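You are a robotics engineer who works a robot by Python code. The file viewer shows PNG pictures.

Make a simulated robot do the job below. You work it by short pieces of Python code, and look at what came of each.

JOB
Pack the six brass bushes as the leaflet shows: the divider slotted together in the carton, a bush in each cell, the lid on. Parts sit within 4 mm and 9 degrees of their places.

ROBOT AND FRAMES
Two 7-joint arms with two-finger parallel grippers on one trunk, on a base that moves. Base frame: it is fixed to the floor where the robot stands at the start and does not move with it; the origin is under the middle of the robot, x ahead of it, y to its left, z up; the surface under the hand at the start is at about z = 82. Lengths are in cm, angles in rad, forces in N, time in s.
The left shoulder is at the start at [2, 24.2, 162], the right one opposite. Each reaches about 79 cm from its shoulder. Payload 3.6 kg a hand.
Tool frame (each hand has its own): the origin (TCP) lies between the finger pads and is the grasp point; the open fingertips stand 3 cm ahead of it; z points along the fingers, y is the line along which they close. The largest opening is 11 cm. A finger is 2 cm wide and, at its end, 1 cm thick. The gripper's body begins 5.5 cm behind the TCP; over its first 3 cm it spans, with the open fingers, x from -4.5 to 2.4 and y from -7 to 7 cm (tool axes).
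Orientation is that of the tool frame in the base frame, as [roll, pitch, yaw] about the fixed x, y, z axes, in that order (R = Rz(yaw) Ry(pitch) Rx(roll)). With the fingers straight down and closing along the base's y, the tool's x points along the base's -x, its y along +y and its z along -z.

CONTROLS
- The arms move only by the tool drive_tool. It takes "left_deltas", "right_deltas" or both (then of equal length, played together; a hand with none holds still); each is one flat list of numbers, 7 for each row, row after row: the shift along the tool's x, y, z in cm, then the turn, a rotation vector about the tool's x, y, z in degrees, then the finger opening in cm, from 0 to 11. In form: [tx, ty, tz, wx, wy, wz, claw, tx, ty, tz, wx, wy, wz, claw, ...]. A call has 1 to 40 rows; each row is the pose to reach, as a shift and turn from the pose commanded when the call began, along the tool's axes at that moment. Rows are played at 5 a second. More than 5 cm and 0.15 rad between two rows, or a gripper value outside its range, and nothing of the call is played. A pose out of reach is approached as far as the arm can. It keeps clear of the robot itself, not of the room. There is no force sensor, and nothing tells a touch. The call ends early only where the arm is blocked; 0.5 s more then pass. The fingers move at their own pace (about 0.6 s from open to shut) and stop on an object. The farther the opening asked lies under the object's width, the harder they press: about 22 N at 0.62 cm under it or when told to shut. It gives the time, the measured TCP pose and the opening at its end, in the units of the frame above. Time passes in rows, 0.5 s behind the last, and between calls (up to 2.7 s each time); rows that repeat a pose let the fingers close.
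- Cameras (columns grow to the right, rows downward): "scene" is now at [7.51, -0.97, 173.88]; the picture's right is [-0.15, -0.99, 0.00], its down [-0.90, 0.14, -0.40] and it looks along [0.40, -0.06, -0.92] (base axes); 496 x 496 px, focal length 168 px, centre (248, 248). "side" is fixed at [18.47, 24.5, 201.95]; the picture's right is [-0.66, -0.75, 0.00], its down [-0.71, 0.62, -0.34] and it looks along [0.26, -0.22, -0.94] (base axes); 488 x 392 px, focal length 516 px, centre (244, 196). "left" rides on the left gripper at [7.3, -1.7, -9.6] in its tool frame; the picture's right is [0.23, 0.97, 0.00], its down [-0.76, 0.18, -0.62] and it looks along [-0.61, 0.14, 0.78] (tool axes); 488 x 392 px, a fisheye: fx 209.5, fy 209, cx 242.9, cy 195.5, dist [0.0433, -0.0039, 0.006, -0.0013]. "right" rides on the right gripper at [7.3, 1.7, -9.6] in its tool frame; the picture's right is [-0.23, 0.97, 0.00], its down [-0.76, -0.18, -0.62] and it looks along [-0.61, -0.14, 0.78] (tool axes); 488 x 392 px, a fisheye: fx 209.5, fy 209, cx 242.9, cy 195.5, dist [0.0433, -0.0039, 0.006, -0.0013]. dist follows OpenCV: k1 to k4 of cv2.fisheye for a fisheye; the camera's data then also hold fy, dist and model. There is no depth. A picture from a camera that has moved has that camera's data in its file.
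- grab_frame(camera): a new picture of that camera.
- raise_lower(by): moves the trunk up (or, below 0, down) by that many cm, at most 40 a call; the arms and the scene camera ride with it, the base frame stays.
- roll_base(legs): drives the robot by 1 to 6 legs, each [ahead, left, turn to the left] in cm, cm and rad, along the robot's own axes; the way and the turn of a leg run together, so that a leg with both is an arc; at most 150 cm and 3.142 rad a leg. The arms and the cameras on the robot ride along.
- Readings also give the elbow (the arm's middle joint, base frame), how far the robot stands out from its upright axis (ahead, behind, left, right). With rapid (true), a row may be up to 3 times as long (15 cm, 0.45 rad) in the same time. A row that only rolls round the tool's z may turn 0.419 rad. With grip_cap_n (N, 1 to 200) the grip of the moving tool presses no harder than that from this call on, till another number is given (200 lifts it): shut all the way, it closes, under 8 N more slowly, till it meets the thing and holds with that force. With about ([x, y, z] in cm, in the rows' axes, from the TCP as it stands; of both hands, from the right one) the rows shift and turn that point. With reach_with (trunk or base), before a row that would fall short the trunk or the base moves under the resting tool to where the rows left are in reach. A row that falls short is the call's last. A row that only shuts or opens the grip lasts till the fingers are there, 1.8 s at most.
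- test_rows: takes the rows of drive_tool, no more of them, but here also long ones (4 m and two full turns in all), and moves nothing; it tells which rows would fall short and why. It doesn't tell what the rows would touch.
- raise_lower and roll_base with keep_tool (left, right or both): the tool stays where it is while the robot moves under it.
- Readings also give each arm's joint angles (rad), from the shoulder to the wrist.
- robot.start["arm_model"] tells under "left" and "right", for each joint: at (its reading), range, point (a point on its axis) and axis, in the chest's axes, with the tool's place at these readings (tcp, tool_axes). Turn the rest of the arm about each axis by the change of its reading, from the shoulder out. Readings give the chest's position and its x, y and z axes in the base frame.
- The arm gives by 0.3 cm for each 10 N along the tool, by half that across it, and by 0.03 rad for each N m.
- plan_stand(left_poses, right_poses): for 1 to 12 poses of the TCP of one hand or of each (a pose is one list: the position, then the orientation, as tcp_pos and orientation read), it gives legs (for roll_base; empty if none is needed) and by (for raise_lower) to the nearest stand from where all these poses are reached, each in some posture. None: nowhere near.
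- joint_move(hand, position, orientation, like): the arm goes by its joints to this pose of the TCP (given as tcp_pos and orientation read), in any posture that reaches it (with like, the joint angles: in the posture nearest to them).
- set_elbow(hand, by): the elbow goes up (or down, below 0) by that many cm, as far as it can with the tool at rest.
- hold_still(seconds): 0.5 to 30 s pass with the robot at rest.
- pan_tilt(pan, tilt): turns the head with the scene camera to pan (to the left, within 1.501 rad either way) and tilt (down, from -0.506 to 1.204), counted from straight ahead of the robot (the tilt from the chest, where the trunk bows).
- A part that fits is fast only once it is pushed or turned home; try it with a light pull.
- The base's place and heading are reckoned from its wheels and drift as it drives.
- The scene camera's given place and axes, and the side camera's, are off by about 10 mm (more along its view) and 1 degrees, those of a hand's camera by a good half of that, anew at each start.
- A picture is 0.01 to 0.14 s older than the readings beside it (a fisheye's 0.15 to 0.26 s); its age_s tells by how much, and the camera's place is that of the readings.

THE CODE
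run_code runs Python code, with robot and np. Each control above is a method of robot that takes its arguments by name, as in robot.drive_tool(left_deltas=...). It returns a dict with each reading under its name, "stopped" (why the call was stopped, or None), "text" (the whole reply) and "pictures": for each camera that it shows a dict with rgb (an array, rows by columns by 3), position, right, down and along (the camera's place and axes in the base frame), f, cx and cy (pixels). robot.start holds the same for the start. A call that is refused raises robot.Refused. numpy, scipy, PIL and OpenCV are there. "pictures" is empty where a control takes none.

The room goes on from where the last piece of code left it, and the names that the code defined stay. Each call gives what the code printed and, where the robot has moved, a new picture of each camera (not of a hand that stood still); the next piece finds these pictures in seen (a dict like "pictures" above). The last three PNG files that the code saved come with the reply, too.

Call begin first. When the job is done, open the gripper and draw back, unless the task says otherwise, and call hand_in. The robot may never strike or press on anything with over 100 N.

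Request:
begin()

```text
The code runs in /workdir/runs/start0.
t: 0.0
left_tcp_pos: [35.55, 55.4, 127.97]
left_orientation: [-3.14, -0.001, -3.139]
left_finger_gap: 11.0
left_joint angles: [0.19, 1.203, -0.272, 1.48, 1.766, -1.778, 0.565]
left_elbow: [6.99, 52.96, 150.8]
right_tcp_pos: [36.56, -18.79, 114.27]
right_orientation: [-3.141, 0.0, -3.141]
right_finger_gap: 11.01
right_joint angles: [0.099, -0.019, -0.148, 1.641, 0.752, -2.166, 0.904]
right_elbow: [8.09, -23.21, 131.31]
trunk travel left (down, up): [-73.3, 3.0]
robot x, y, heading: [0.21, -0.2, 0.003]
stands out: [42.5, 27.0, 62.4, 29.6]
chest position: [0.01, 0.08, 161.98]
chest axes: [[1.0, 0.0, -0.0005], [0.0, 1.0, -0.0002], [0.0005, 0.0002, 1.0]]
head pan, tilt: [-0.155, 1.155]
at 0 s; pictures: scene, right, left, side
```

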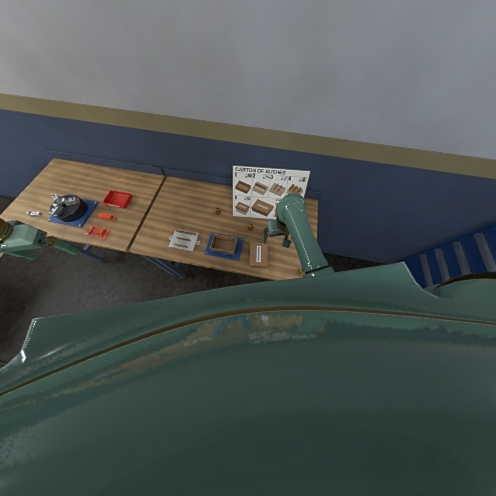

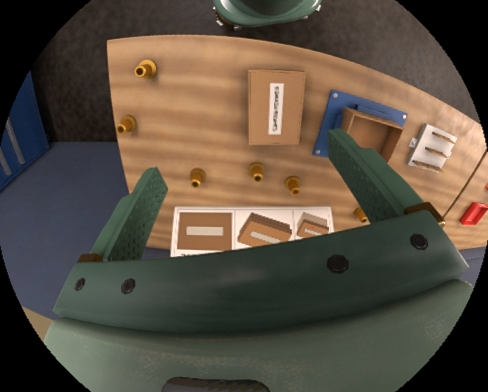

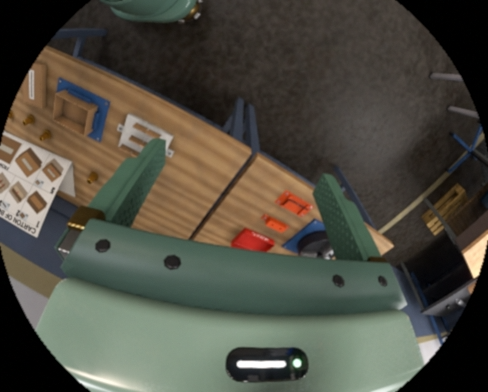

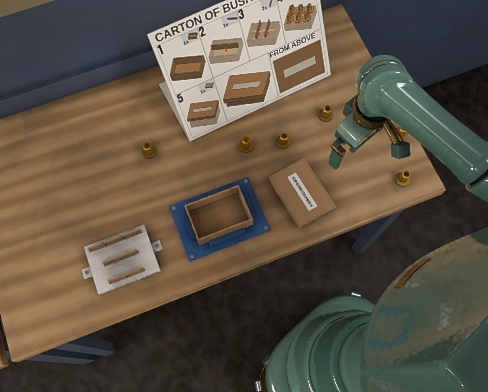

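```python
import numpy as np, cv2
from PIL import Image
S=robot.start
print(S.keys())
for k,v in S['pictures'].items():
    print(k,{a:b for a,b in v.items() if a!='rgb'})
print(S['arm_model'])
def crop(p,box,s,name):
    im=Image.fromarray(p['rgb']).crop(box); im=im.resize((int(im.width*s),int(im.height*s)),Image.LANCZOS); im.save(name)
crop(S['pictures']['side'],(130,0,350,150),5,'a.png')
crop(S['pictures']['side'],(60,130,360,310),4,'b.png')
crop(S['pictures']['scene'],(150,150,330,290),6,'c.png')
```

```text
dict_keys(['stopped', 'text', 't', 'left_tcp_pos', 'left_orientation', 'left_finger_gap', 'left_joint angles', 'left_elbow', 'right_tcp_pos', 'right_orientation', 'right_finger_gap', 'right_joint angles', 'right_elbow', 'trunk travel left (down, up)', 'robot x, y, heading', 'stands out', 'chest position', 'chest axes', 'head pan, tilt', 'pictures', 'arm_model'])
scene {'position': array([  7.51,  -0.97, 173.88]), 'right': array([-1.543e-01, -9.880e-01,  2.000e-04]), 'down': array([-0.904 ,  0.1411, -0.4035]), 'along': array([ 0.3986, -0.0625, -0.915 ]), 'f': 167.7, 'cx': 248.0, 'cy': 248.0, 'age_s': 0.106}
right {'position': array([ 29.32, -17.16, 123.89]), 'right': array([ 2.267e-01,  9.740e-01, -8.000e-04]), 'down': array([ 0.7631, -0.1771,  0.6216]), 'along': array([ 0.6053, -0.1415, -0.7834]), 'f': 209.5, 'cx': 242.9, 'cy': 195.5, 'fy': 209.0, 'dist': array([ 0.0433, -0.0039,  0.006 , -0.0013]), 'model': 'fisheye', 'age_s': 0.231}
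left {'position': array([ 28.45,  53.85, 137.59]), 'right': array([-0.2278,  0.9737,  0.001 ]), 'down': array([0.7617, 0.1776, 0.6231]), 'along': array([ 0.6065,  0.1428, -0.7821]), 'f': 209.5, 'cx': 242.9, 'cy': 195.5, 'fy': 209.0, 'dist': array([ 0.0433, -0.0039,  0.006 , -0.0013]), 'model': 'fisheye', 'age_s': 0.187}
side {'position': array([ 18.47,  24.5 , 201.95]), 'right': array([-0.6581, -0.7529,  0.    ]), 'down': array([-0.7084,  0.6192, -0.3387]), 'along': array([ 0.255 , -0.2229, -0.9409]), 'f': 516.4, 'cx': 244.0, 'cy': 196.0, 'age_s': 0.09}
{'left': {'at': [0.18972, 1.20201, -0.27192, 1.47986, 1.76697, -1.77762, 0.56479], 'range': [[-1.15192, 2.96706], [-0.40143, 2.56563], [-2.56563, 2.56563], [0.03491, 2.51327], [-2.86234, 2.86234], [-2.86234, 2.86234], [-3.00197, 3.00197]], 'point': [[1.96, 17.34, 0.03], [1.96, 24.14, 0.03], [2.6, 32.87, -3.28], [6.98, 52.96, -11.2], [16.09, 55.59, -13.09], [35.58, 55.36, -14.97], [35.58, 55.36, -20.47]], 'axis': [[0.0, -1.0, -0.0002], [0.982, 0.0, 0.1889], [-0.0681, -0.9328, 0.3538], [-0.0939, -0.3471, -0.9331], [-0.9953, 0.0116, 0.0959], [-0.4629, -0.7321, 0.4997], [-0.0003, -0.0004, 1.0]], 'slides': [False, False, False, False, False, False, False], 'tcp': [35.58, 55.37, -33.97], 'tool_axes': [[-1.0, -0.0009, -0.0003], [-0.0009, 1.0, 0.0004], [0.0003, 0.0004, -1.0]]}, 'right': {'at': [0.09983, -0.01833, -0.14783, 1.64061, 0.75241, -2.16595, 0.90426], 'range': [[-1.15192, 2.96706], [-0.40143, 2.56563], [-2.56563, 2.56563], [0.03491, 2.51327], [-2.86234, 2.86234], [-2.86234, 2.86234], [-3.00197, 3.00197]], 'point': [[1.96, -17.4, 0.02], [1.96, -24.2, 0.02], [2.89, -24.03, -9.29], [7.94, -23.19, -30.72], [17.42, -21.77, -32.02], [36.5, -18.92, -28.68], [36.5, -18.91, -34.18]], 'axis': [[0.0, -1.0, -0.0002], [-0.995, 0.0, -0.0999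], [0.0999, 0.0186, -0.9948], [0.1484, -0.9889, -0.0036], [0.9745, 0.1456, 0.1708], [0.6809, -0.5353, -0.4999], [0.0005, 0.0002, -1.0]], 'slides': [False, False, False, False, False, False, False], 'tcp': [36.51, -18.91, -47.68], 'tool_axes': [[-1.0, -0.0001, -0.0005], [-0.0001, 1.0, 0.0002], [0.0005, 0.0002, -1.0]]}}
at 0 s; pictures: a.png, b.png, c.png
```

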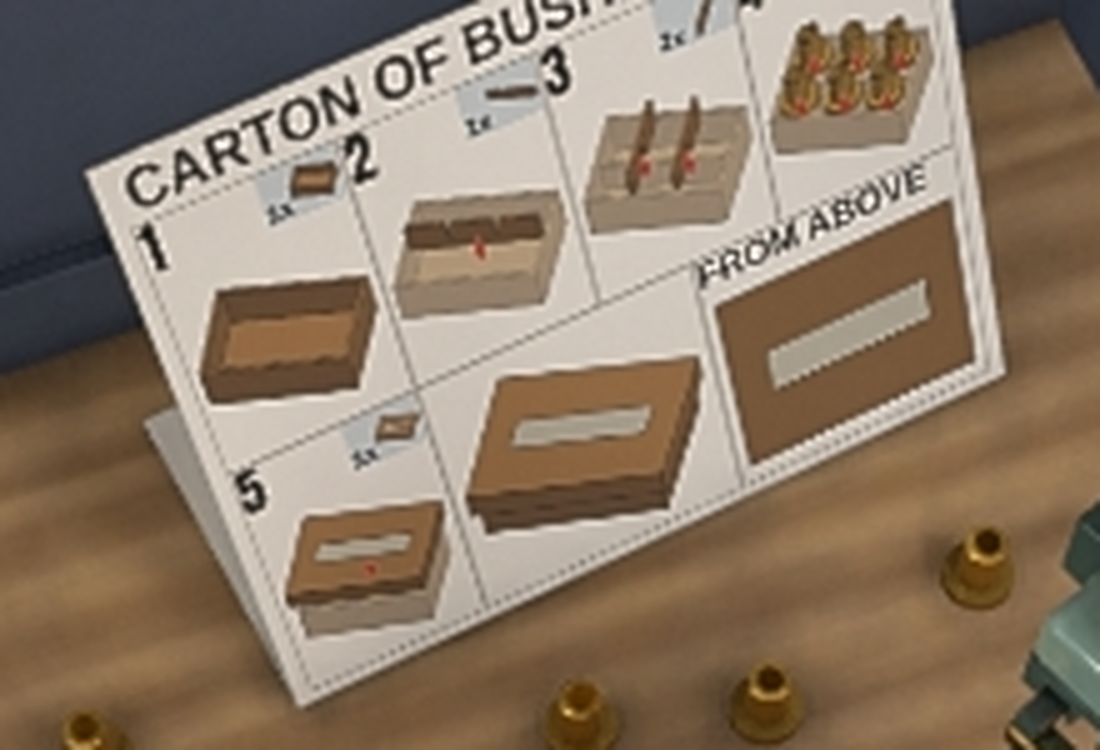

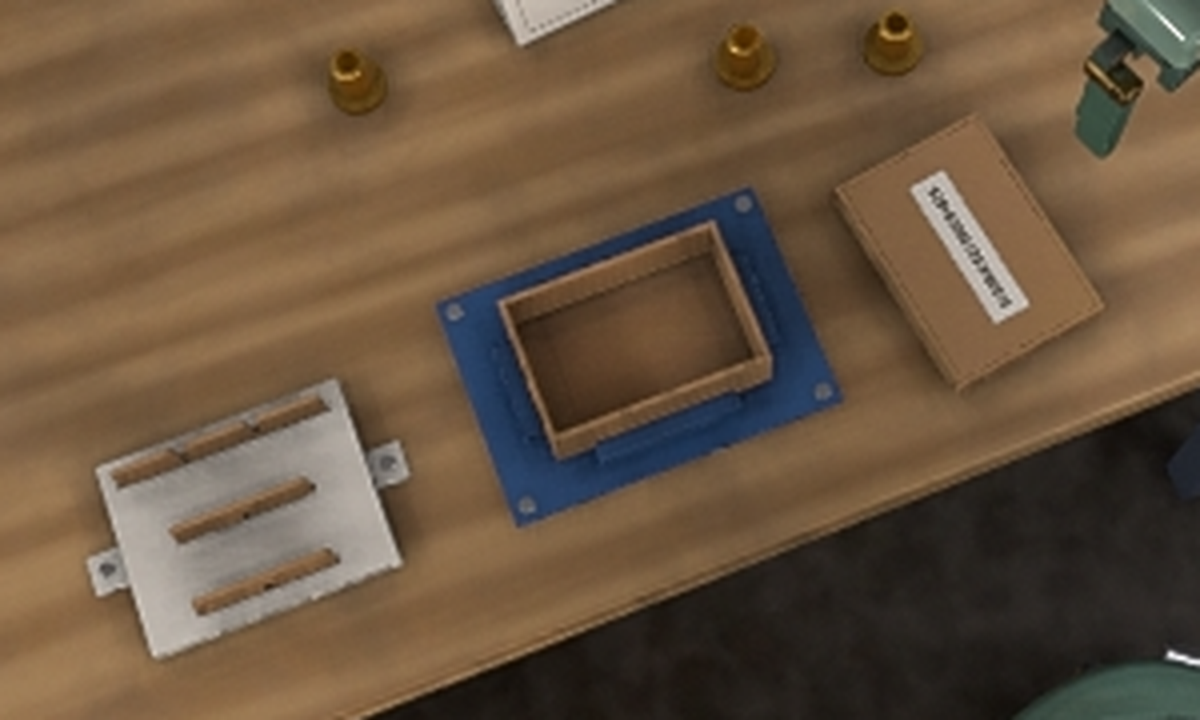

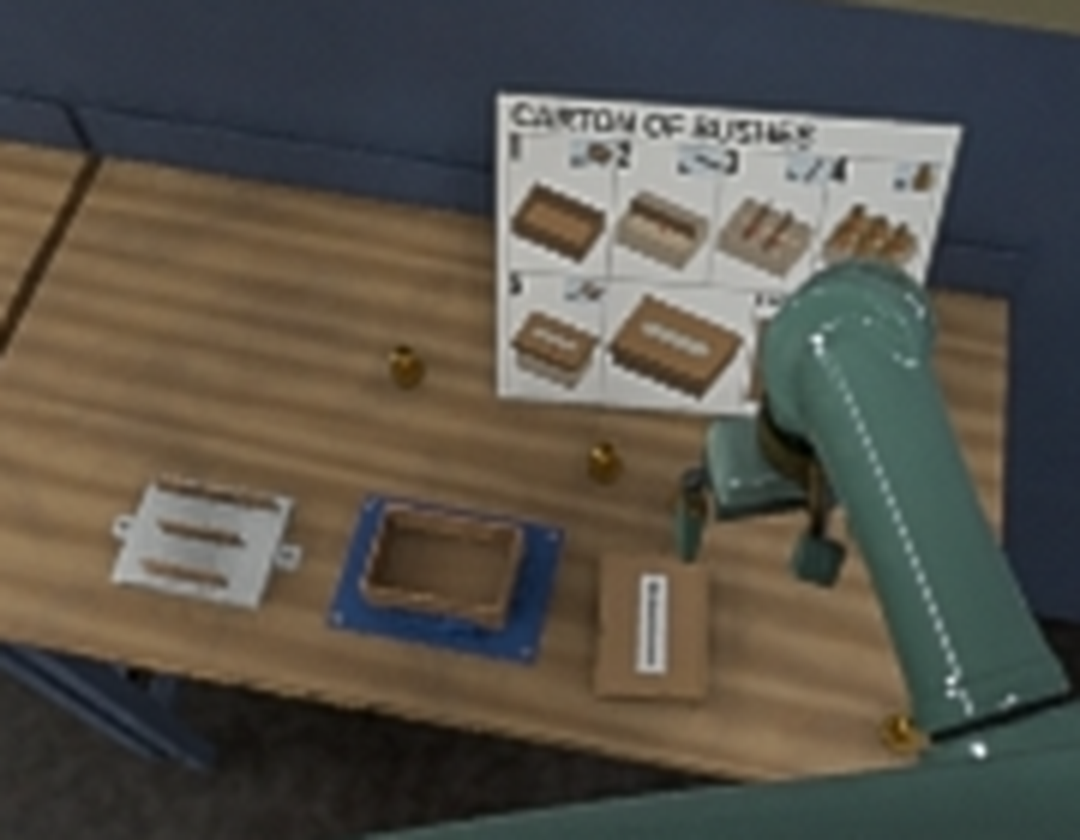

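```python
from scipy.spatial.transform import Rotation as Rot
import time
def ray(p,u,v):
    if p.get('model')=='fisheye':
        x=(u-p['cx'])/p['f']; y=(v-p['cy'])/p['fy']; td=np.hypot(x,y); th=td; k=p['dist']
        for i in range(20):
            f=th*(1+k[0]*th**2+k[1]*th**4+k[2]*th**6+k[3]*th**8)-td
            df=1+3*k[0]*th**2+5*k[1]*th**4+7*k[2]*th**6+9*k[3]*th**8
            th-=f/df
        s=np.sin(th)/max(td,1e-9)
        d=np.array([x*s,y*s,np.cos(th)])
    else:
        d=np.array([(u-p['cx'])/p['f'],(v-p['cy'])/p['f'],1.]); d/=np.linalg.norm(d)
    return d[0]*p['right']+d[1]*p['down']+d[2]*p['along']
def bp(p,u,v,z):
    d=ray(p,u,v); return p['position']+d*(z-p['position'][2])/d[2]
def proj(p,X):
    X=np.asarray(X,float); D=X-p['position']
    x=D@p['right']; y=D@p['down']; z=D@p['along']
    if p.get('model')=='fisheye':
        r=np.hypot(x,y); th=np.arctan2(r,z); k=p['dist']
        td=th*(1+k[0]*th**2+k[1]*th**4+k[2]*th**6+k[3]*th**8); s=td/np.maximum(r,1e-9)
        return np.stack([p['cx']+p['f']*x*s,p['cy']+p['fy']*y*s],-1)
    return np.stack([p['cx']+p['f']*x/z,p['cy']+p['f']*y/z],-1)
def ortho(p,x0,x1,y0,y1,z,ppc=20,name=None,grid=True):
    # top view: image right = -y, image down = -x
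    W=int((y1-y0)*ppc);H=int((x1-x0)*ppc)
    ys=y1-(np.arange(W)+.5)/ppc; xs=x1-(np.arange(H)+.5)/ppc
    Y,X=np.meshgrid(ys,xs); P=np.stack([X,Y,np.full_like(X,z)],-1)
    uv=proj(p,P).astype(np.float32)
    im=cv2.remap(np.ascontiguousarray(p['rgb']),uv[...,0],uv[...,1],cv2.INTER_CUBIC)
    if grid:
        st=5 if ppc<25 else 1
        for x in range(int(np.ceil(x0/st))*st,int(x1)+1,st):
            r=int((x1-x)*ppc); cv2.line(im,(0,r),(12,r),(255,255,0),1); cv2.putText(im,str(x),(14,r+4),0,.4,(255,255,0),1)
        for y in range(int(np.ceil(y0/st))*st,int(y1)+1,st):
            c=int((y1-y)*ppc); cv2.line(im,(c,0),(c,12),(255,255,0),1); cv2.putText(im,str(y),(c-8,24),0,.4,(255,255,0),1)
    if name: Image.fromarray(im).save(name)
    return im
P=S['pictures']
ortho(P['side'],15,85,-55,45,82,11,'a.png')
ortho(P['right'],15,85,-55,45,82,11,'b.png')
ortho(P['scene'],15,85,-55,45,82,11,'c.png')
```

```text
at 0 s; pictures: a.png, b.png, c.png
```

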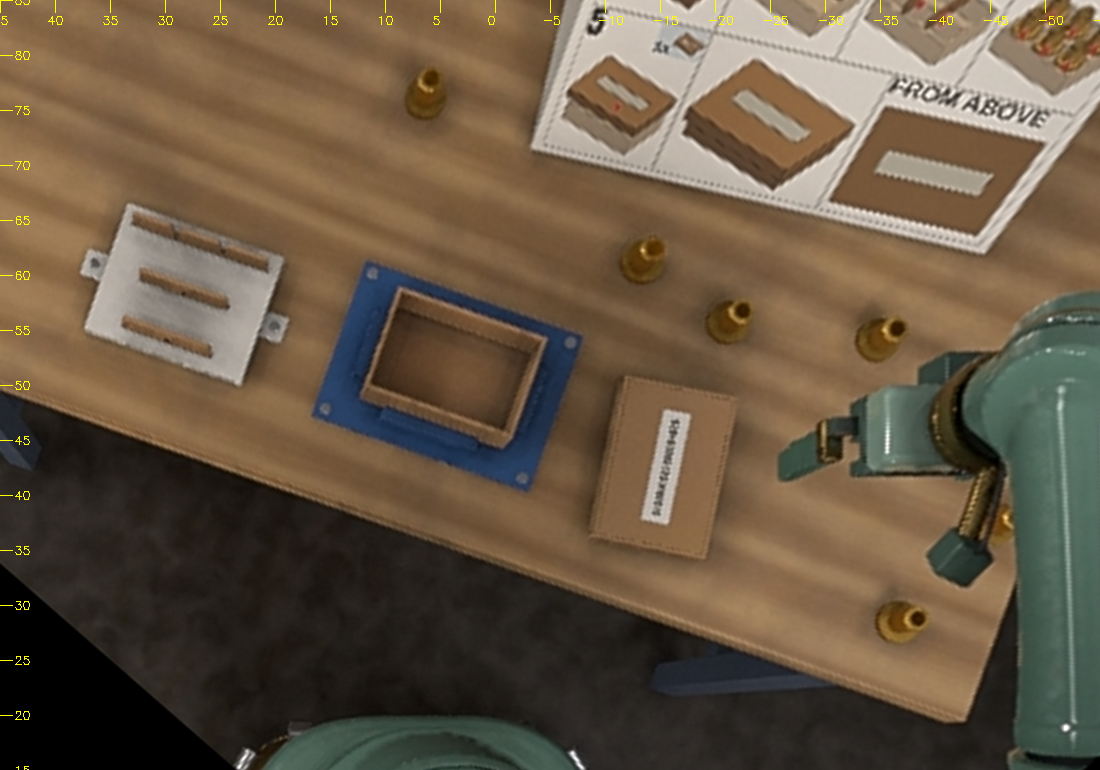

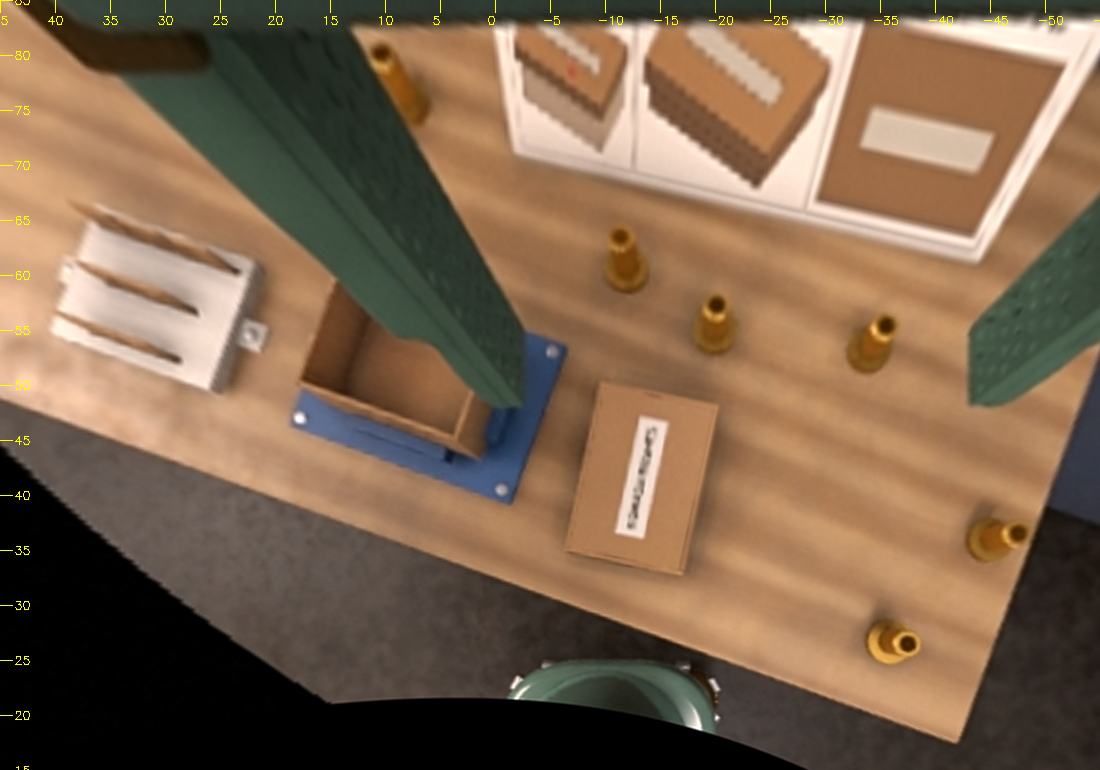

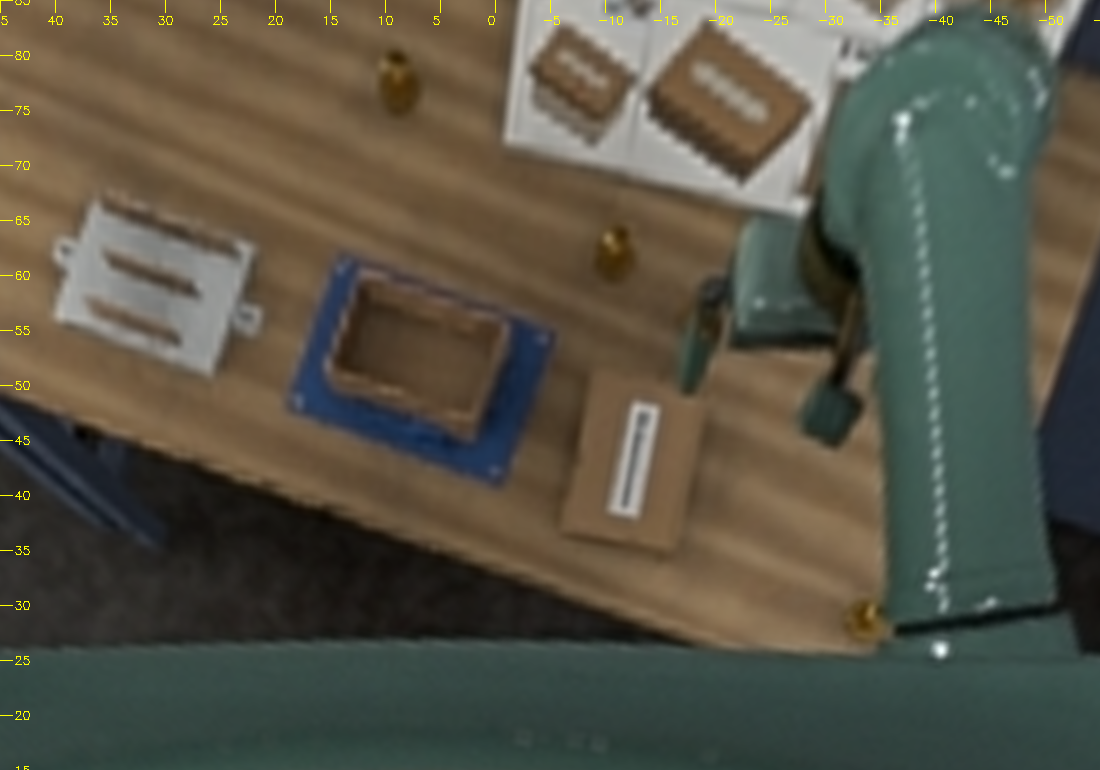

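```python
def Rdown(yaw_deg,tilt=0,roll=0):
    return Rot.from_euler('z',yaw_deg,degrees=True).as_matrix()@np.diag([-1.,1,-1])@Rot.from_euler('yx',[tilt,roll],degrees=True).as_matrix()
def pose6(p,R): return [float(a) for a in p]+[float(a) for a in Rot.from_matrix(R).as_euler('xyz')]
L=[pose6((63,27,86),Rdown(-109)),pose6((54,30,86),Rdown(-109)),pose6((51,5,86),Rdown(-109)),pose6((51,5,86),Rdown(-19)),pose6((76,7,86),Rdown(-19)),pose6((51,5,100),Rdown(-19))]
Rr=[pose6((61,-12,86),Rdown(-19)),pose6((36,-45,86),Rdown(-19)),pose6((27,-36,86),Rdown(-19)),pose6((51,5,86),Rdown(71)),pose6((51,9,100),Rdown(-19)),pose6((42,-14,84),Rdown(-10))]
for a in [dict(left_poses=L),dict(right_poses=Rr),dict(left_poses=L,right_poses=Rr),dict(right_poses=Rr+[pose6((63,27,86),Rdown(71)),pose6((54,30,86),Rdown(71)),pose6((76,7,86),Rdown(-19))])]:
    try:
        r=robot.plan_stand(**a); print(r['text'])
    except Exception as e: print(e)
```

```text
legs: [[15.0, 0.0, 0.0], [0.0, 0.0, -0.262]]
by: -50.0
legs: [[15.0, 7.5, 0.0]]
by: -40.0
legs: [[15.0, 15.0, 0.0], [0.0, 0.0, -0.262]]
by: -50.0
legs: [[22.5, 22.5, 0.0]]
by: -40.0
at 0 s; pictures: scene, side
```

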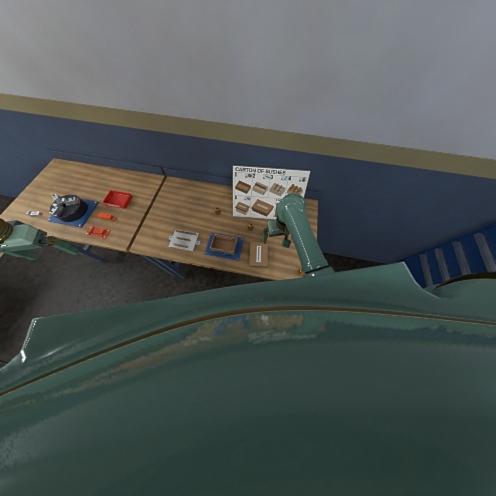

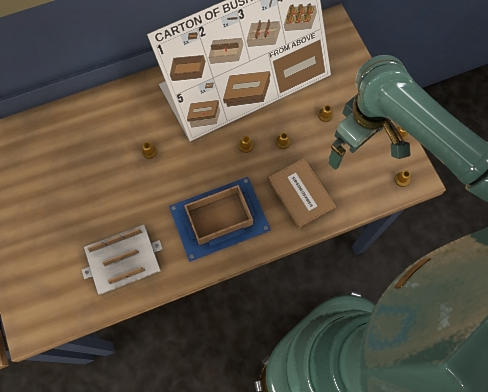

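```python
last={'r':S}
def meas(h,r=None):
    r=r or last['r']
    return np.array(r[h+'_tcp_pos'],float),Rot.from_euler('xyz',r[h+'_orientation']).as_matrix()
cmd={h:meas(h) for h in ('left','right')}
claw={'left':11.,'right':11.}
def sync(r=None):
    if r is not None: last['r']=r
    for h in ('left','right'): cmd[h]=meas(h)
def rows_for(h,wps,step=3.5,astep=0.12,hold=1):
    p0,R0=cmd[h]; pc,Rc=p0,R0; c=claw[h]; rows=[]
    for w in wps:
        p=np.array(w[0],float) if w[0] is not None else pc
        R=w[1] if len(w)>1 and w[1] is not None else Rc
        if len(w)>2 and w[2] is not None: c=w[2]
        st=w[3] if len(w)>3 else step
        rv=Rot.from_matrix(Rc.T@R).as_rotvec()
        n=int(max(1,np.ceil(np.linalg.norm(p-pc)/st),np.ceil(np.linalg.norm(rv)/astep)))
        for i in range(1,n+1):
            pi=pc+(p-pc)*i/n; Ri=Rc@Rot.from_rotvec(rv*i/n).as_matrix()
            rows.append((pi,Ri,c))
        pc,Rc=p,R
    rows+= [rows[-1]]*hold
    return rows
def flat(h,rows):
    p0,R0=cmd[h]; out=[]
    for p,R,c in rows:
        out+=list(R0.T@(p-p0))+list(Rot.from_matrix(R0.T@R).as_rotvec(degrees=True))+[c]
    return [float(a) for a in out]
def rep(h):
    p,R=meas(h); pc,Rc=cmd[h]
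    print(h,'pos',p.round(2),'err',(p-pc).round(2),'rot err deg',Rot.from_matrix(R@Rc.T).as_rotvec(degrees=True).round(2),'gap',last['r'][h+'_finger_gap'],'t',last['r']['t'])
def go(h,wps,step=3.5,astep=0.12,hold=1,quiet=False,**kw):
    rows=rows_for(h,wps,step,astep,hold)
    while rows:
        ch,rows=rows[:40],rows[40:]
        r=robot.drive_tool(**{h+'_deltas':flat(h,ch)},**kw); last['r']=r
        claw[h]=ch[-1][2]
        if r['stopped']:
            print('STOPPED',r['stopped']); print(r['text']); cmd[h]=meas(h); raise RuntimeError('stopped')
        cmd[h]=(ch[-1][0],ch[-1][1])
        p,R=meas(h)
        if np.linalg.norm(p-cmd[h][0])>1.0:
            print('FAR OFF'); print(r['text']); rep(h); raise RuntimeError('far off')
    if not quiet: rep(h)
    return r
def test(h,wps):
    rows=rows_for(h,wps,step=10,astep=0.4,hold=0)
    r=robot.test_rows(**{h+'_deltas':flat(h,rows[:40])}); print(r['text']); return r
r=robot.raise_lower(by=-15,keep_tool='both'); print(r['text']); sync(r)
```

```text
t: 1.3
left_tcp_pos: [35.59, 55.37, 127.99]
left_orientation: [-3.14, -0.001, -3.141]
left_finger_gap: 11.0
left_joint angles: [0.211, 1.272, -0.269, 1.532, 1.857, -1.831, 0.62]
left_elbow: [6.79, 53.7, 149.6]
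right_tcp_pos: [36.58, -18.78, 114.31]
right_orientation: [-3.141, 0.0, -3.141]
right_finger_gap: 11.01
right_joint angles: [0.106, -0.087, -0.087, 1.744, 0.801, -2.358, 0.953]
right_elbow: [8.39, -21.08, 127.98]
right hand out of reach, approached as far as the arm can: row 1
trunk travel left (down, up): [-69.9, 6.4]
robot x, y, heading: [0.21, -0.2, 0.003]
stands out: [42.5, 27.0, 62.4, 29.9]
chest position: [0.03, -0.11, 158.7]
chest axes: [[1.0, 0.0, -0.0014], [0.0, 1.0, -0.0002], [0.0014, 0.0002, 1.0]]
head pan, tilt: [-0.155, 1.155]
at 1 s; pictures: scene, side
```

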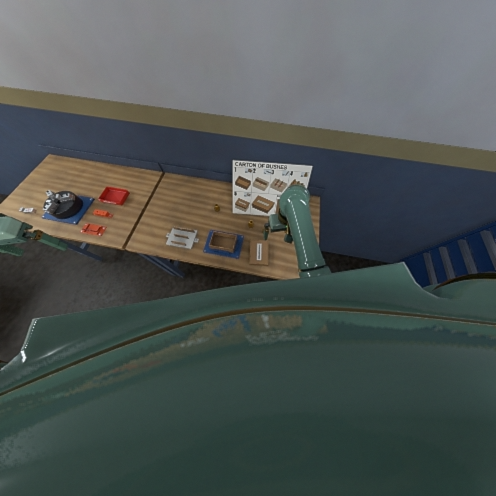

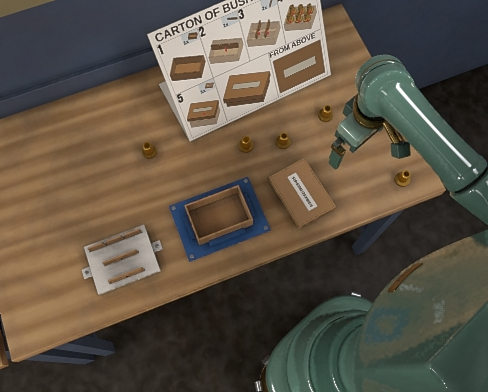

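```python
AM=S['arm_model']
def fk(h,q):
    m=AM[h]; R=np.eye(3); t=np.zeros(3); pts=[]
    for i in range(7):
        a=np.array(m['axis'][i]); a/=np.linalg.norm(a); p=np.array(m['point'][i])
        pts.append(R@p+t)
        Ri=Rot.from_rotvec(a*(q[i]-m['at'][i])).as_matrix()
        t=t+R@(p-Ri@p); R=R@Ri
    return R@np.array(m['tcp'])+t, R@np.array(m['tool_axes']).T, np.array(pts)
r=last['r']
for h in ('left','right'):
    p,R,pts=fk(h,r[h+'_joint angles']); print(p+r['chest position'],r[h+'_tcp_pos'],pts[3]+r['chest position'])
r=robot.set_elbow(hand='right',by=20); print(r['text']); sync(r)
```

```text
[ 35.61062539  55.24537728 128.13845421] [35.59, 55.37, 127.99] [  6.81967357  53.61935231 149.61679638]
[ 36.54957161 -19.0016788  114.48221978] [36.58, -18.78, 114.31] [  8.16695519 -21.33811545 128.14644364]
t: 3.8
left_tcp_pos: [35.6, 55.36, 127.93]
left_orientation: [-3.14, -0.002, -3.141]
left_finger_gap: 11.0
left_joint angles: [0.211, 1.271, -0.269, 1.531, 1.855, -1.829, 0.618]
left_elbow: [6.76, 53.88, 149.65]
right_tcp_pos: [36.59, -18.74, 114.31]
right_orientation: [-3.141, 0.0, -3.141]
right_finger_gap: 11.01
right_joint angles: [1.171, 0.677, -1.887, 1.744, 1.478, -1.292, 1.59]
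right_elbow: [25.67, -41.43, 147.46]
trunk travel left (down, up): [-69.9, 6.4]
robot x, y, heading: [0.21, -0.2, 0.003]
stands out: [41.9, 27.0, 62.4, 48.8]
chest position: [0.04, -0.11, 158.72]
chest axes: [[1.0, -0.0001, -0.0015], [0.0001, 1.0, -0.0002], [0.0015, 0.0002, 1.0]]
head pan, tilt: [-0.155, 1.155]
at 4 s; pictures: scene, side
```

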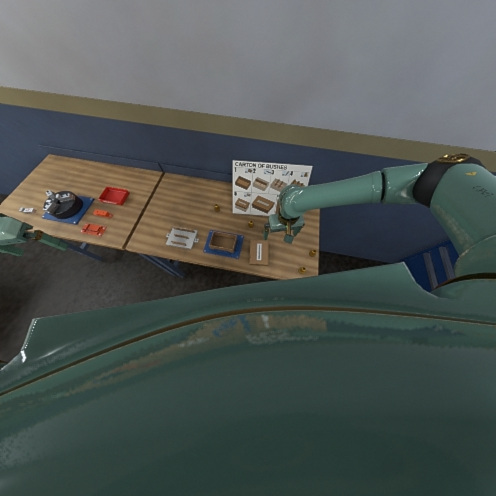

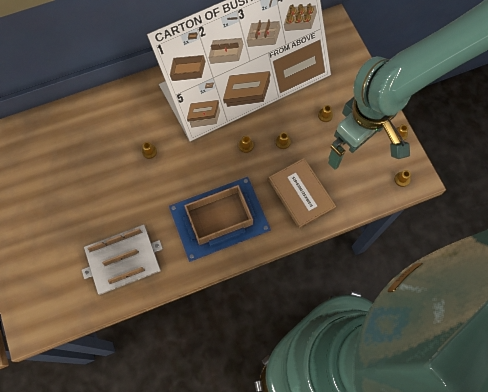

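```python
r=robot.raise_lower(by=-15,keep_tool='both'); print(r['text']); sync(r)
def grab(c):
    r=robot.grab_frame(camera=c); return r['pictures'][c]
for c in ('left','right'):
    p=grab(c); Image.fromarray(p['rgb']).save(c+'.png')
```

```text
t: 6.7
left_tcp_pos: [35.58, 55.43, 128.01]
left_orientation: [-3.14, -0.001, -3.141]
left_finger_gap: 11.0
left_joint angles: [0.534, 1.442, -0.297, 1.62, 2.283, -2.262, 0.904]
left_elbow: [7.34, 54.5, 141.01]
right_tcp_pos: [36.48, -18.87, 114.36]
right_orientation: [-3.141, 0.0, -3.141]
right_finger_gap: 11.01
right_joint angles: [1.517, 0.805, -1.838, 2.063, 1.836, -1.567, 1.752]
right_elbow: [26.11, -44.6, 141.08]
trunk travel left (down, up): [-54.9, 21.4]
robot x, y, heading: [0.21, -0.2, 0.003]
stands out: [41.9, 27.0, 62.5, 51.5]
chest position: [0.6, 0.04, 143.58]
chest axes: [[0.9999, 0.0, -0.0154], [0.0, 1.0, -0.0001], [0.0154, 0.0001, 0.9999]]
head pan, tilt: [-0.155, 1.155]
at 7 s; pictures: scene, side, left.png, right.png
```

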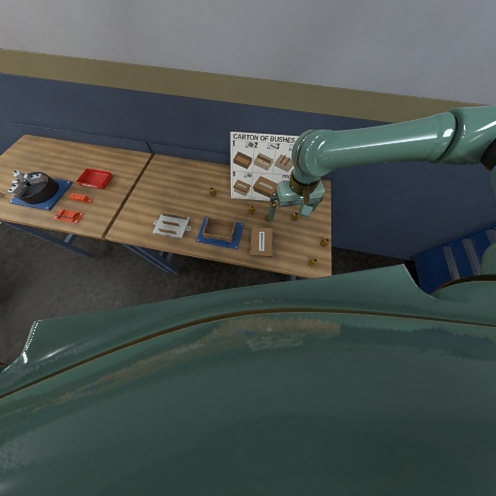

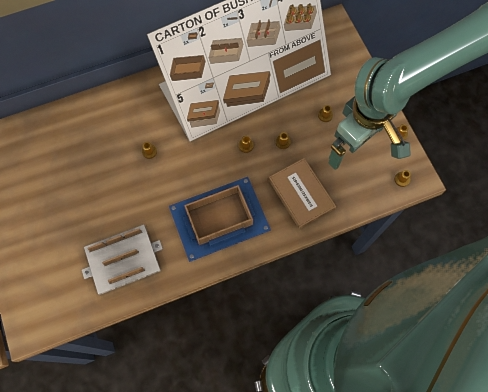

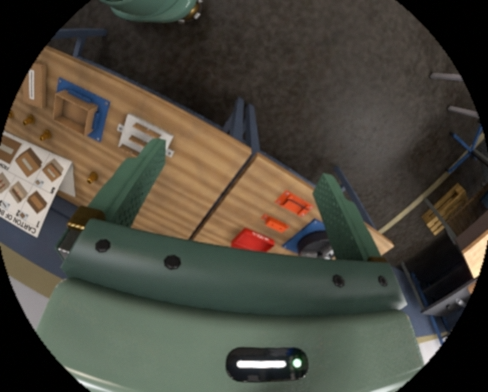

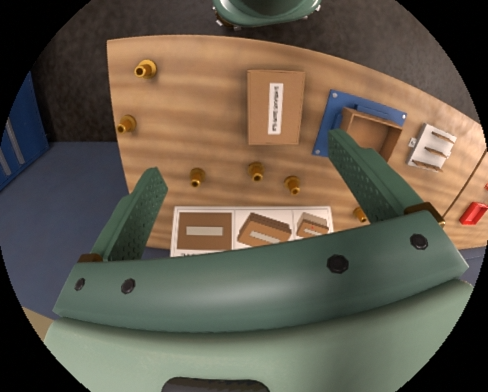

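```python
r=robot.roll_base(legs=[[0,0,-0.342],[3,18,0]]); print(r['text']); sync(r)
```

```text
t: 9.9
left_tcp_pos: [61.36, 56.21, 127.89]
left_orientation: [-3.138, 0.0, 2.796]
left_finger_gap: 11.0
left_joint angles: [0.531, 1.442, -0.297, 1.62, 2.281, -2.258, 0.904]
left_elbow: [34.58, 65.6, 141.12]
right_tcp_pos: [37.03, -13.97, 114.32]
right_orientation: [-3.14, 0.0, 2.794]
right_finger_gap: 11.01
right_joint angles: [1.515, 0.805, -1.84, 2.061, 1.834, -1.566, 1.751]
right_elbow: [18.31, -34.84, 141.02]
trunk travel left (down, up): [-55.0, 21.4]
robot x, y, heading: [9.29, 15.79, -0.346]
stands out: [41.9, 31.6, 62.5, 51.4]
chest position: [9.56, 16.04, 143.61]
chest axes: [[0.9402, -0.3403, -0.0154], [0.3403, 0.9403, -0.0011], [0.0148, -0.0042, 0.9999]]
head pan, tilt: [-0.155, 1.155]
at 10 s; pictures: scene, right, left, side
```

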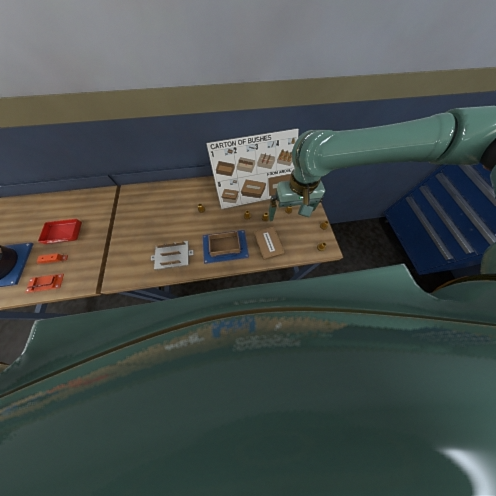

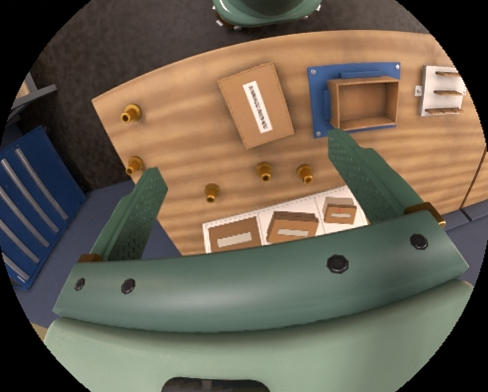

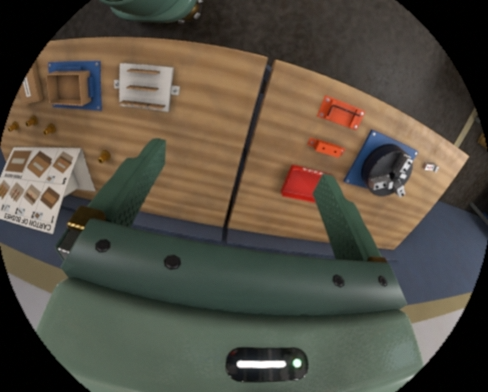

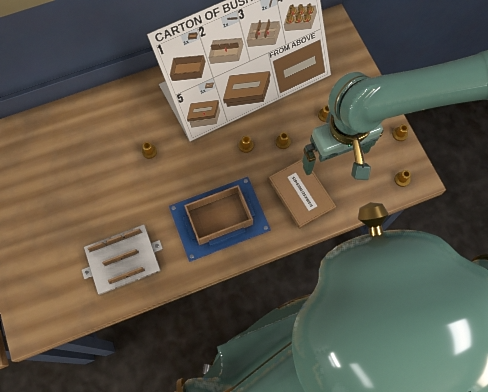

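```python
RW=Rot.from_euler('z',-19.6,degrees=True).as_matrix()   # base = RW @ W
def meas(h,r=None):
    r=r or last['r']
    return RW.T@np.array(r[h+'_tcp_pos'],float),RW.T@Rot.from_euler('xyz',r[h+'_orientation']).as_matrix()
def toW(p):
    q=dict(p)
    for k in ('position','right','down','along'): q[k]=RW.T@np.array(p[k],float)
    return q
def grab(c):
    r=robot.grab_frame(camera=c); p=toW(r['pictures'][c]); p['cam']=c
    if c in ('left','right'):
        rr=r if c+'_tcp_pos' in r else last['r']
        p['tcp']=meas(c,rr); p['gap']=rr[c+'_finger_gap']
    return p
sync()
print(cmd)
go('left',[((42,56,112),Rdown(0))])
go('right',[((42,-5,114),Rdown(0))])
r=robot.raise_lower(by=-13,keep_tool='both'); print(r['text']); sync(r)
print(robot.grab_frame(camera='left').keys())
```

```text
{'left': (array([ 38.94891257,  73.53635774, 127.89      ]), array([[-9.99993847e-01,  3.50809036e-03, -1.26034077e-05],
       [ 3.50811300e-03,  9.99987393e-01, -3.59262375e-03],
       [ 0.00000000e+00, -3.59264586e-03, -9.99993546e-01]])), 'right': (array([ 39.57064591,  -0.73877099, 114.32      ]), array([[-9.99984830e-01,  5.50808536e-03, -8.77247934e-06],
       [ 5.50809235e-03,  9.99983562e-01, -1.59262876e-03],
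       [-5.42101086e-20, -1.59265292e-03, -9.99998732e-01]]))}
left pos [ 41.85  55.91 112.06] err [-0.15 -0.09  0.06] rot err deg [-0.09  0.11 -0.2 ] gap 11.0 t 11.9
right pos [ 41.93  -5.27 114.  ] err [-0.07 -0.27  0.  ] rot err deg [0.09 0.11 0.14] gap 11.01 t 12.8
t: 15.3
left_tcp_pos: [58.33, 38.46, 112.1]
left_orientation: [-3.14, 0.0, 2.796]
left_finger_gap: 11.0
left_joint angles: [0.864, 1.203, -0.627, 2.014, 2.316, -2.374, 1.557]
left_elbow: [41.05, 60.32, 123.32]
right_tcp_pos: [37.77, -19.04, 114.03]
right_orientation: [3.14, 0.0, 2.802]
right_finger_gap: 11.01
right_joint angles: [1.871, 0.955, -1.763, 2.105, 2.26, -1.817, 1.695]
right_elbow: [15.58, -37.24, 134.55]
trunk travel left (down, up): [-42.0, 34.4]
robot x, y, heading: [9.27, 15.76, -0.346]
stands out: [44.5, 31.6, 60.2, 54.6]
chest position: [11.2, 15.34, 130.4]
chest axes: [[0.9384, -0.3398, -0.0631], [0.3404, 0.9403, 0.0], [0.0593, -0.0214, 0.998]]
head pan, tilt: [-0.155, 1.155]
dict_keys(['stopped', 'text', 'taken', 'pictures'])
at 15 s; pictures: scene, right, left, side
```

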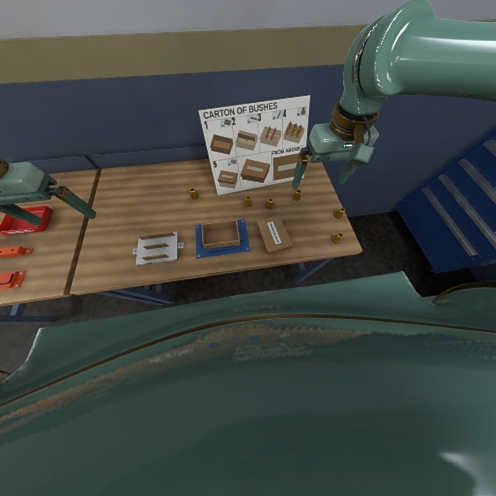

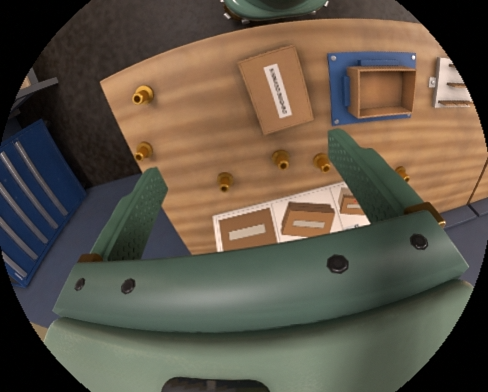

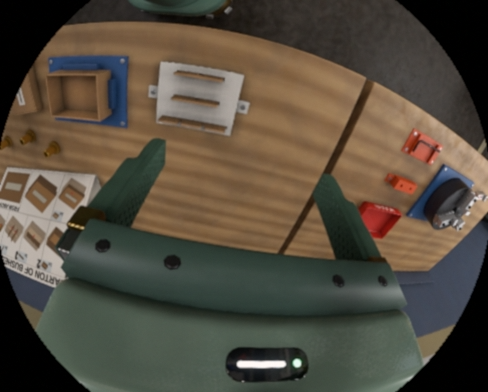

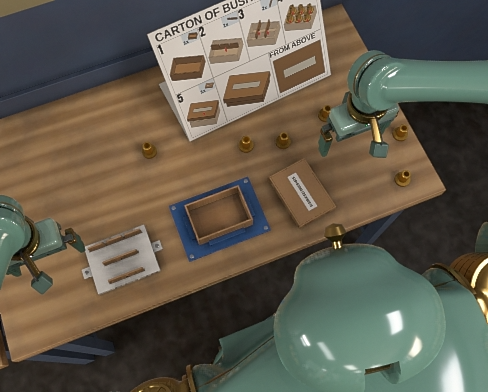

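```python
test('left',[((40,56,110),Rdown(-100))])
go('left',[((40,56,110),Rdown(-100))],astep=0.14)
print(last['r']['left_joint angles'])
p=grab('left'); crop(p,(0,0,488,392),2,'a.png')
```

```text
every row is in reach
left pos [ 39.8   56.   109.89] err [-0.2  -0.   -0.11] rot err deg [ 0.21 -0.13 -0.13] gap 11.0 t 18.3
[0.569, 1.162, -0.356, 2.087, 2.279, -2.443, -0.148]
at 18 s; pictures: scene, left, side, a.png
```

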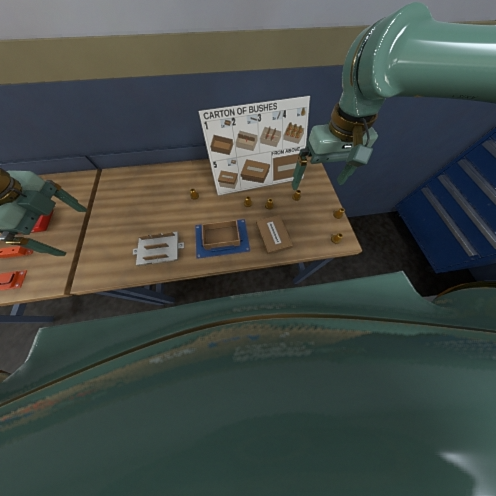

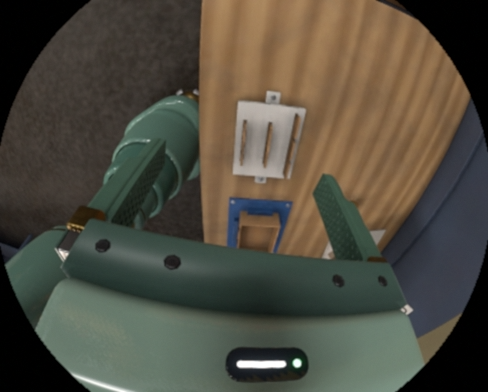

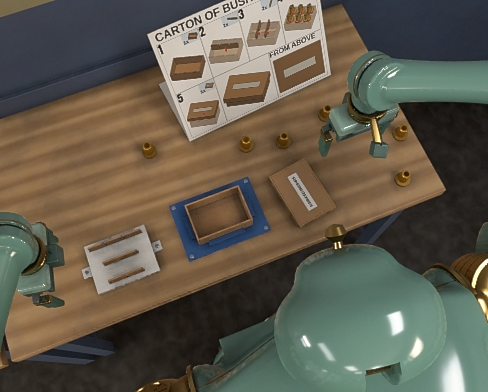

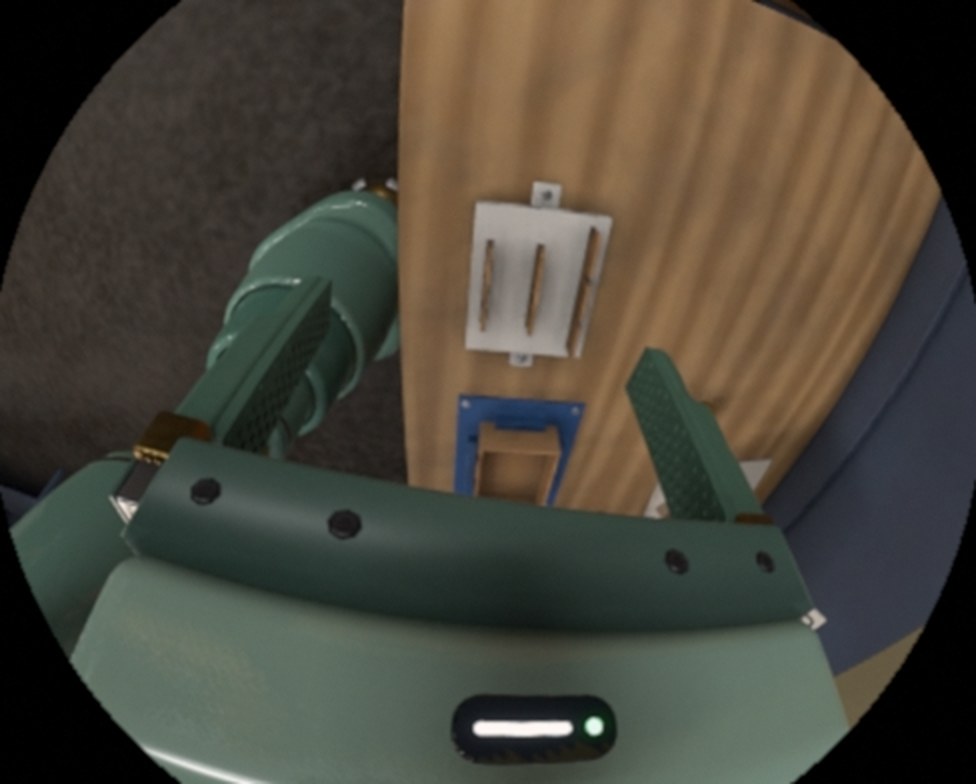

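```python
go('left',[((40,56,110),Rdown(0))],astep=0.14)
r=robot.roll_base(legs=[[9,0,0]]); print(r['text']); sync(r)
r=robot.raise_lower(by=-4); print(r['text']); sync(r)
print(cmd['left'][0],cmd['right'][0],RW.T@r['chest position'])
test('left',[((49,48,100),Rdown(-90)),((49,48,86),None),((40,46,86),None),((40,46,100),None),((46,22,100),None),((46,22,86),None),((46,22,100),Rdown(0)),((46,22,86),None),((46,22,100),None),((69,32,100),None),((69,32,86),None)])
test('right',[((61,9,100),Rdown(0)),((61,9,86),None),((61,-14,86),None),((49,-30,86),None),((37,-25,86),None),((37,-25,100),None),((46,27,100),None),((46,27,86),None),((46,22,100),Rdown(90)),((46,22,86),None)])
```

```text
left pos [ 39.95  56.14 110.05] err [-0.05  0.14  0.05] rot err deg [0.43 0.06 0.31] gap 11.0 t 21.5
t: 23.2
left_tcp_pos: [65.08, 35.99, 109.95]
left_orientation: [3.134, -0.002, 2.797]
left_finger_gap: 11.0
left_joint angles: [0.824, 1.299, -0.702, 2.087, 2.189, -2.168, 1.452]
left_elbow: [48.28, 59.05, 124.57]
right_tcp_pos: [46.47, -22.2, 114.03]
right_orientation: [3.141, 0.0, 2.801]
right_finger_gap: 11.01
right_joint angles: [1.868, 0.953, -1.765, 2.103, 2.257, -1.813, 1.693]
right_elbow: [23.88, -40.18, 134.32]
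trunk travel left (down, up): [-41.9, 34.4]
robot x, y, heading: [17.49, 12.8, -0.353]
stands out: [44.4, 29.0, 61.0, 54.6]
chest position: [19.82, 12.07, 130.62]
chest axes: [[0.9372, -0.3432, -0.0615], [0.3438, 0.939, 0.0], [0.0578, -0.0211, 0.9981]]
head pan, tilt: [-0.155, 1.155]
t: 24.4
left_tcp_pos: [65.22, 36.06, 105.98]
left_orientation: [3.134, -0.002, 2.797]
left_finger_gap: 11.0
left_joint angles: [1.031, 1.372, -0.922, 2.122, 2.171, -2.051, 1.405]
left_elbow: [48.46, 59.41, 122.57]
right_tcp_pos: [46.43, -22.21, 110.02]
right_orientation: [3.141, 0.0, 2.801]
right_finger_gap: 11.01
right_joint angles: [1.934, 0.963, -1.799, 2.138, 2.262, -1.792, 1.702]
right_elbow: [24.34, -40.68, 131.31]
trunk travel left (down, up): [-37.9, 38.4]
robot x, y, heading: [17.47, 12.81, -0.353]
stands out: [44.5, 29.1, 61.4, 54.9]
chest position: [20.57, 11.89, 126.32]
chest axes: [[0.9355, -0.3425, -0.0873], [0.3438, 0.939, 0.0], [0.0819, -0.03, 0.9962]]
head pan, tilt: [-0.155, 1.155]
[ 49.34460347  55.84874313 105.98      ] [ 51.1901069   -5.34807964 110.02      ] [ 15.38960264  18.1013019  126.32      ]
left hand would fall short: row 9 (row 9: joint 4 at its end (1 is at the shoulder); short by 1.1 cm and 0.0 rad; another posture of the arm reaches the last pose; with reach_with the robot looks for a place from which the rows are in reach)
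right hand would fall short: row 16 (row 16: joint 4 at its end (1 is at the shoulder); short by 6.5 cm and 0.0 rad; another posture of the arm reaches the last pose; with reach_with the robot looks for a place from which the rows are in reach)
at 24 s; pictures: scene, right, left, side
```

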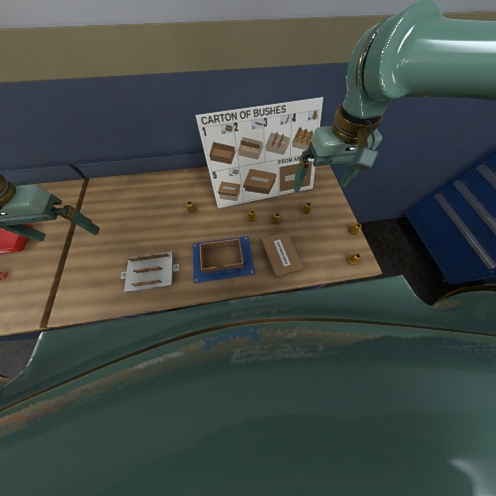

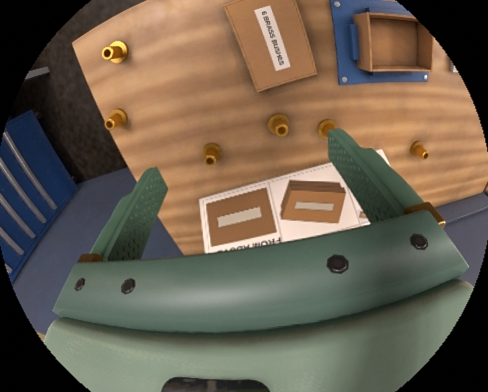

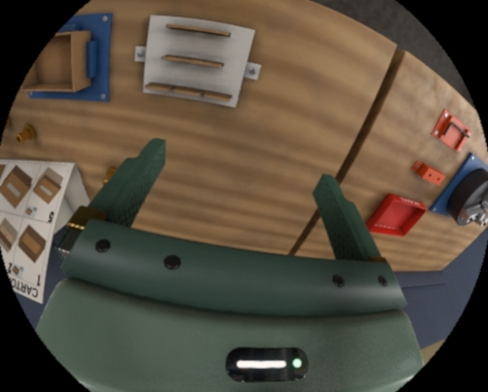

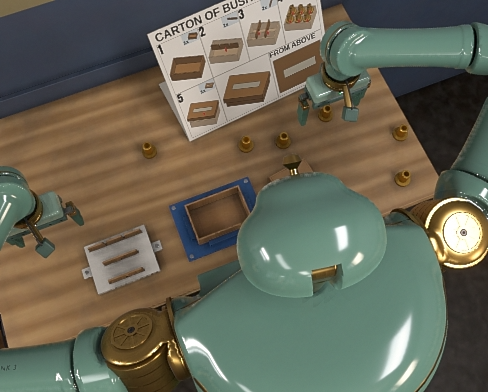

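```python
r=robot.raise_lower(by=7); sync(r)
print(cmd['left'][0],cmd['right'][0],RW.T@r['chest position'])
test('left',[((49,48,100),Rdown(-90)),((49,48,86),None),((40,46,86),None),((40,46,100),None),((46,22,100),None),((46,22,86),None),((46,22,100),Rdown(0)),((46,22,86),None),((46,22,100),None),((69,32,100),None),((69,32,86),None)])
test('right',[((61,9,100),Rdown(0)),((61,9,86),None),((61,-14,86),None),((49,-30,86),None),((37,-25,86),None),((37,-25,100),None),((46,27,100),None),((46,27,86),None),((46,22,100),Rdown(90)),((46,22,86),None)])
for q4 in (0.035,0.5,1,1.5,2,2.5):
    q=list(AM['left']['at']); q[3]=q4; pts=fk('left',q)[2]; print(q4,np.linalg.norm(pts[5]-pts[1]))
```

```text
[ 49.43467207  55.77466448 112.8       ] [ 51.27553504  -5.34950524 116.87      ] [ 14.1418653   18.17714075 133.64      ]
left hand would fall short: row 27 (row 27: the arm is stretched; short by 0.7 cm and 0.0 rad; the last pose is in reach with the trunk moved by -10.0 cm; with reach_with the robot looks for a place from which the rows are in reach)
every row is in reach
0.035 60.0920595531679
0.5 59.579903172977524
1 55.46245057853907
1.5 47.904378074498325
2 37.380223762212566
2.5 24.559919035477556
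at 26 s; pictures: scene, right, left, side
```

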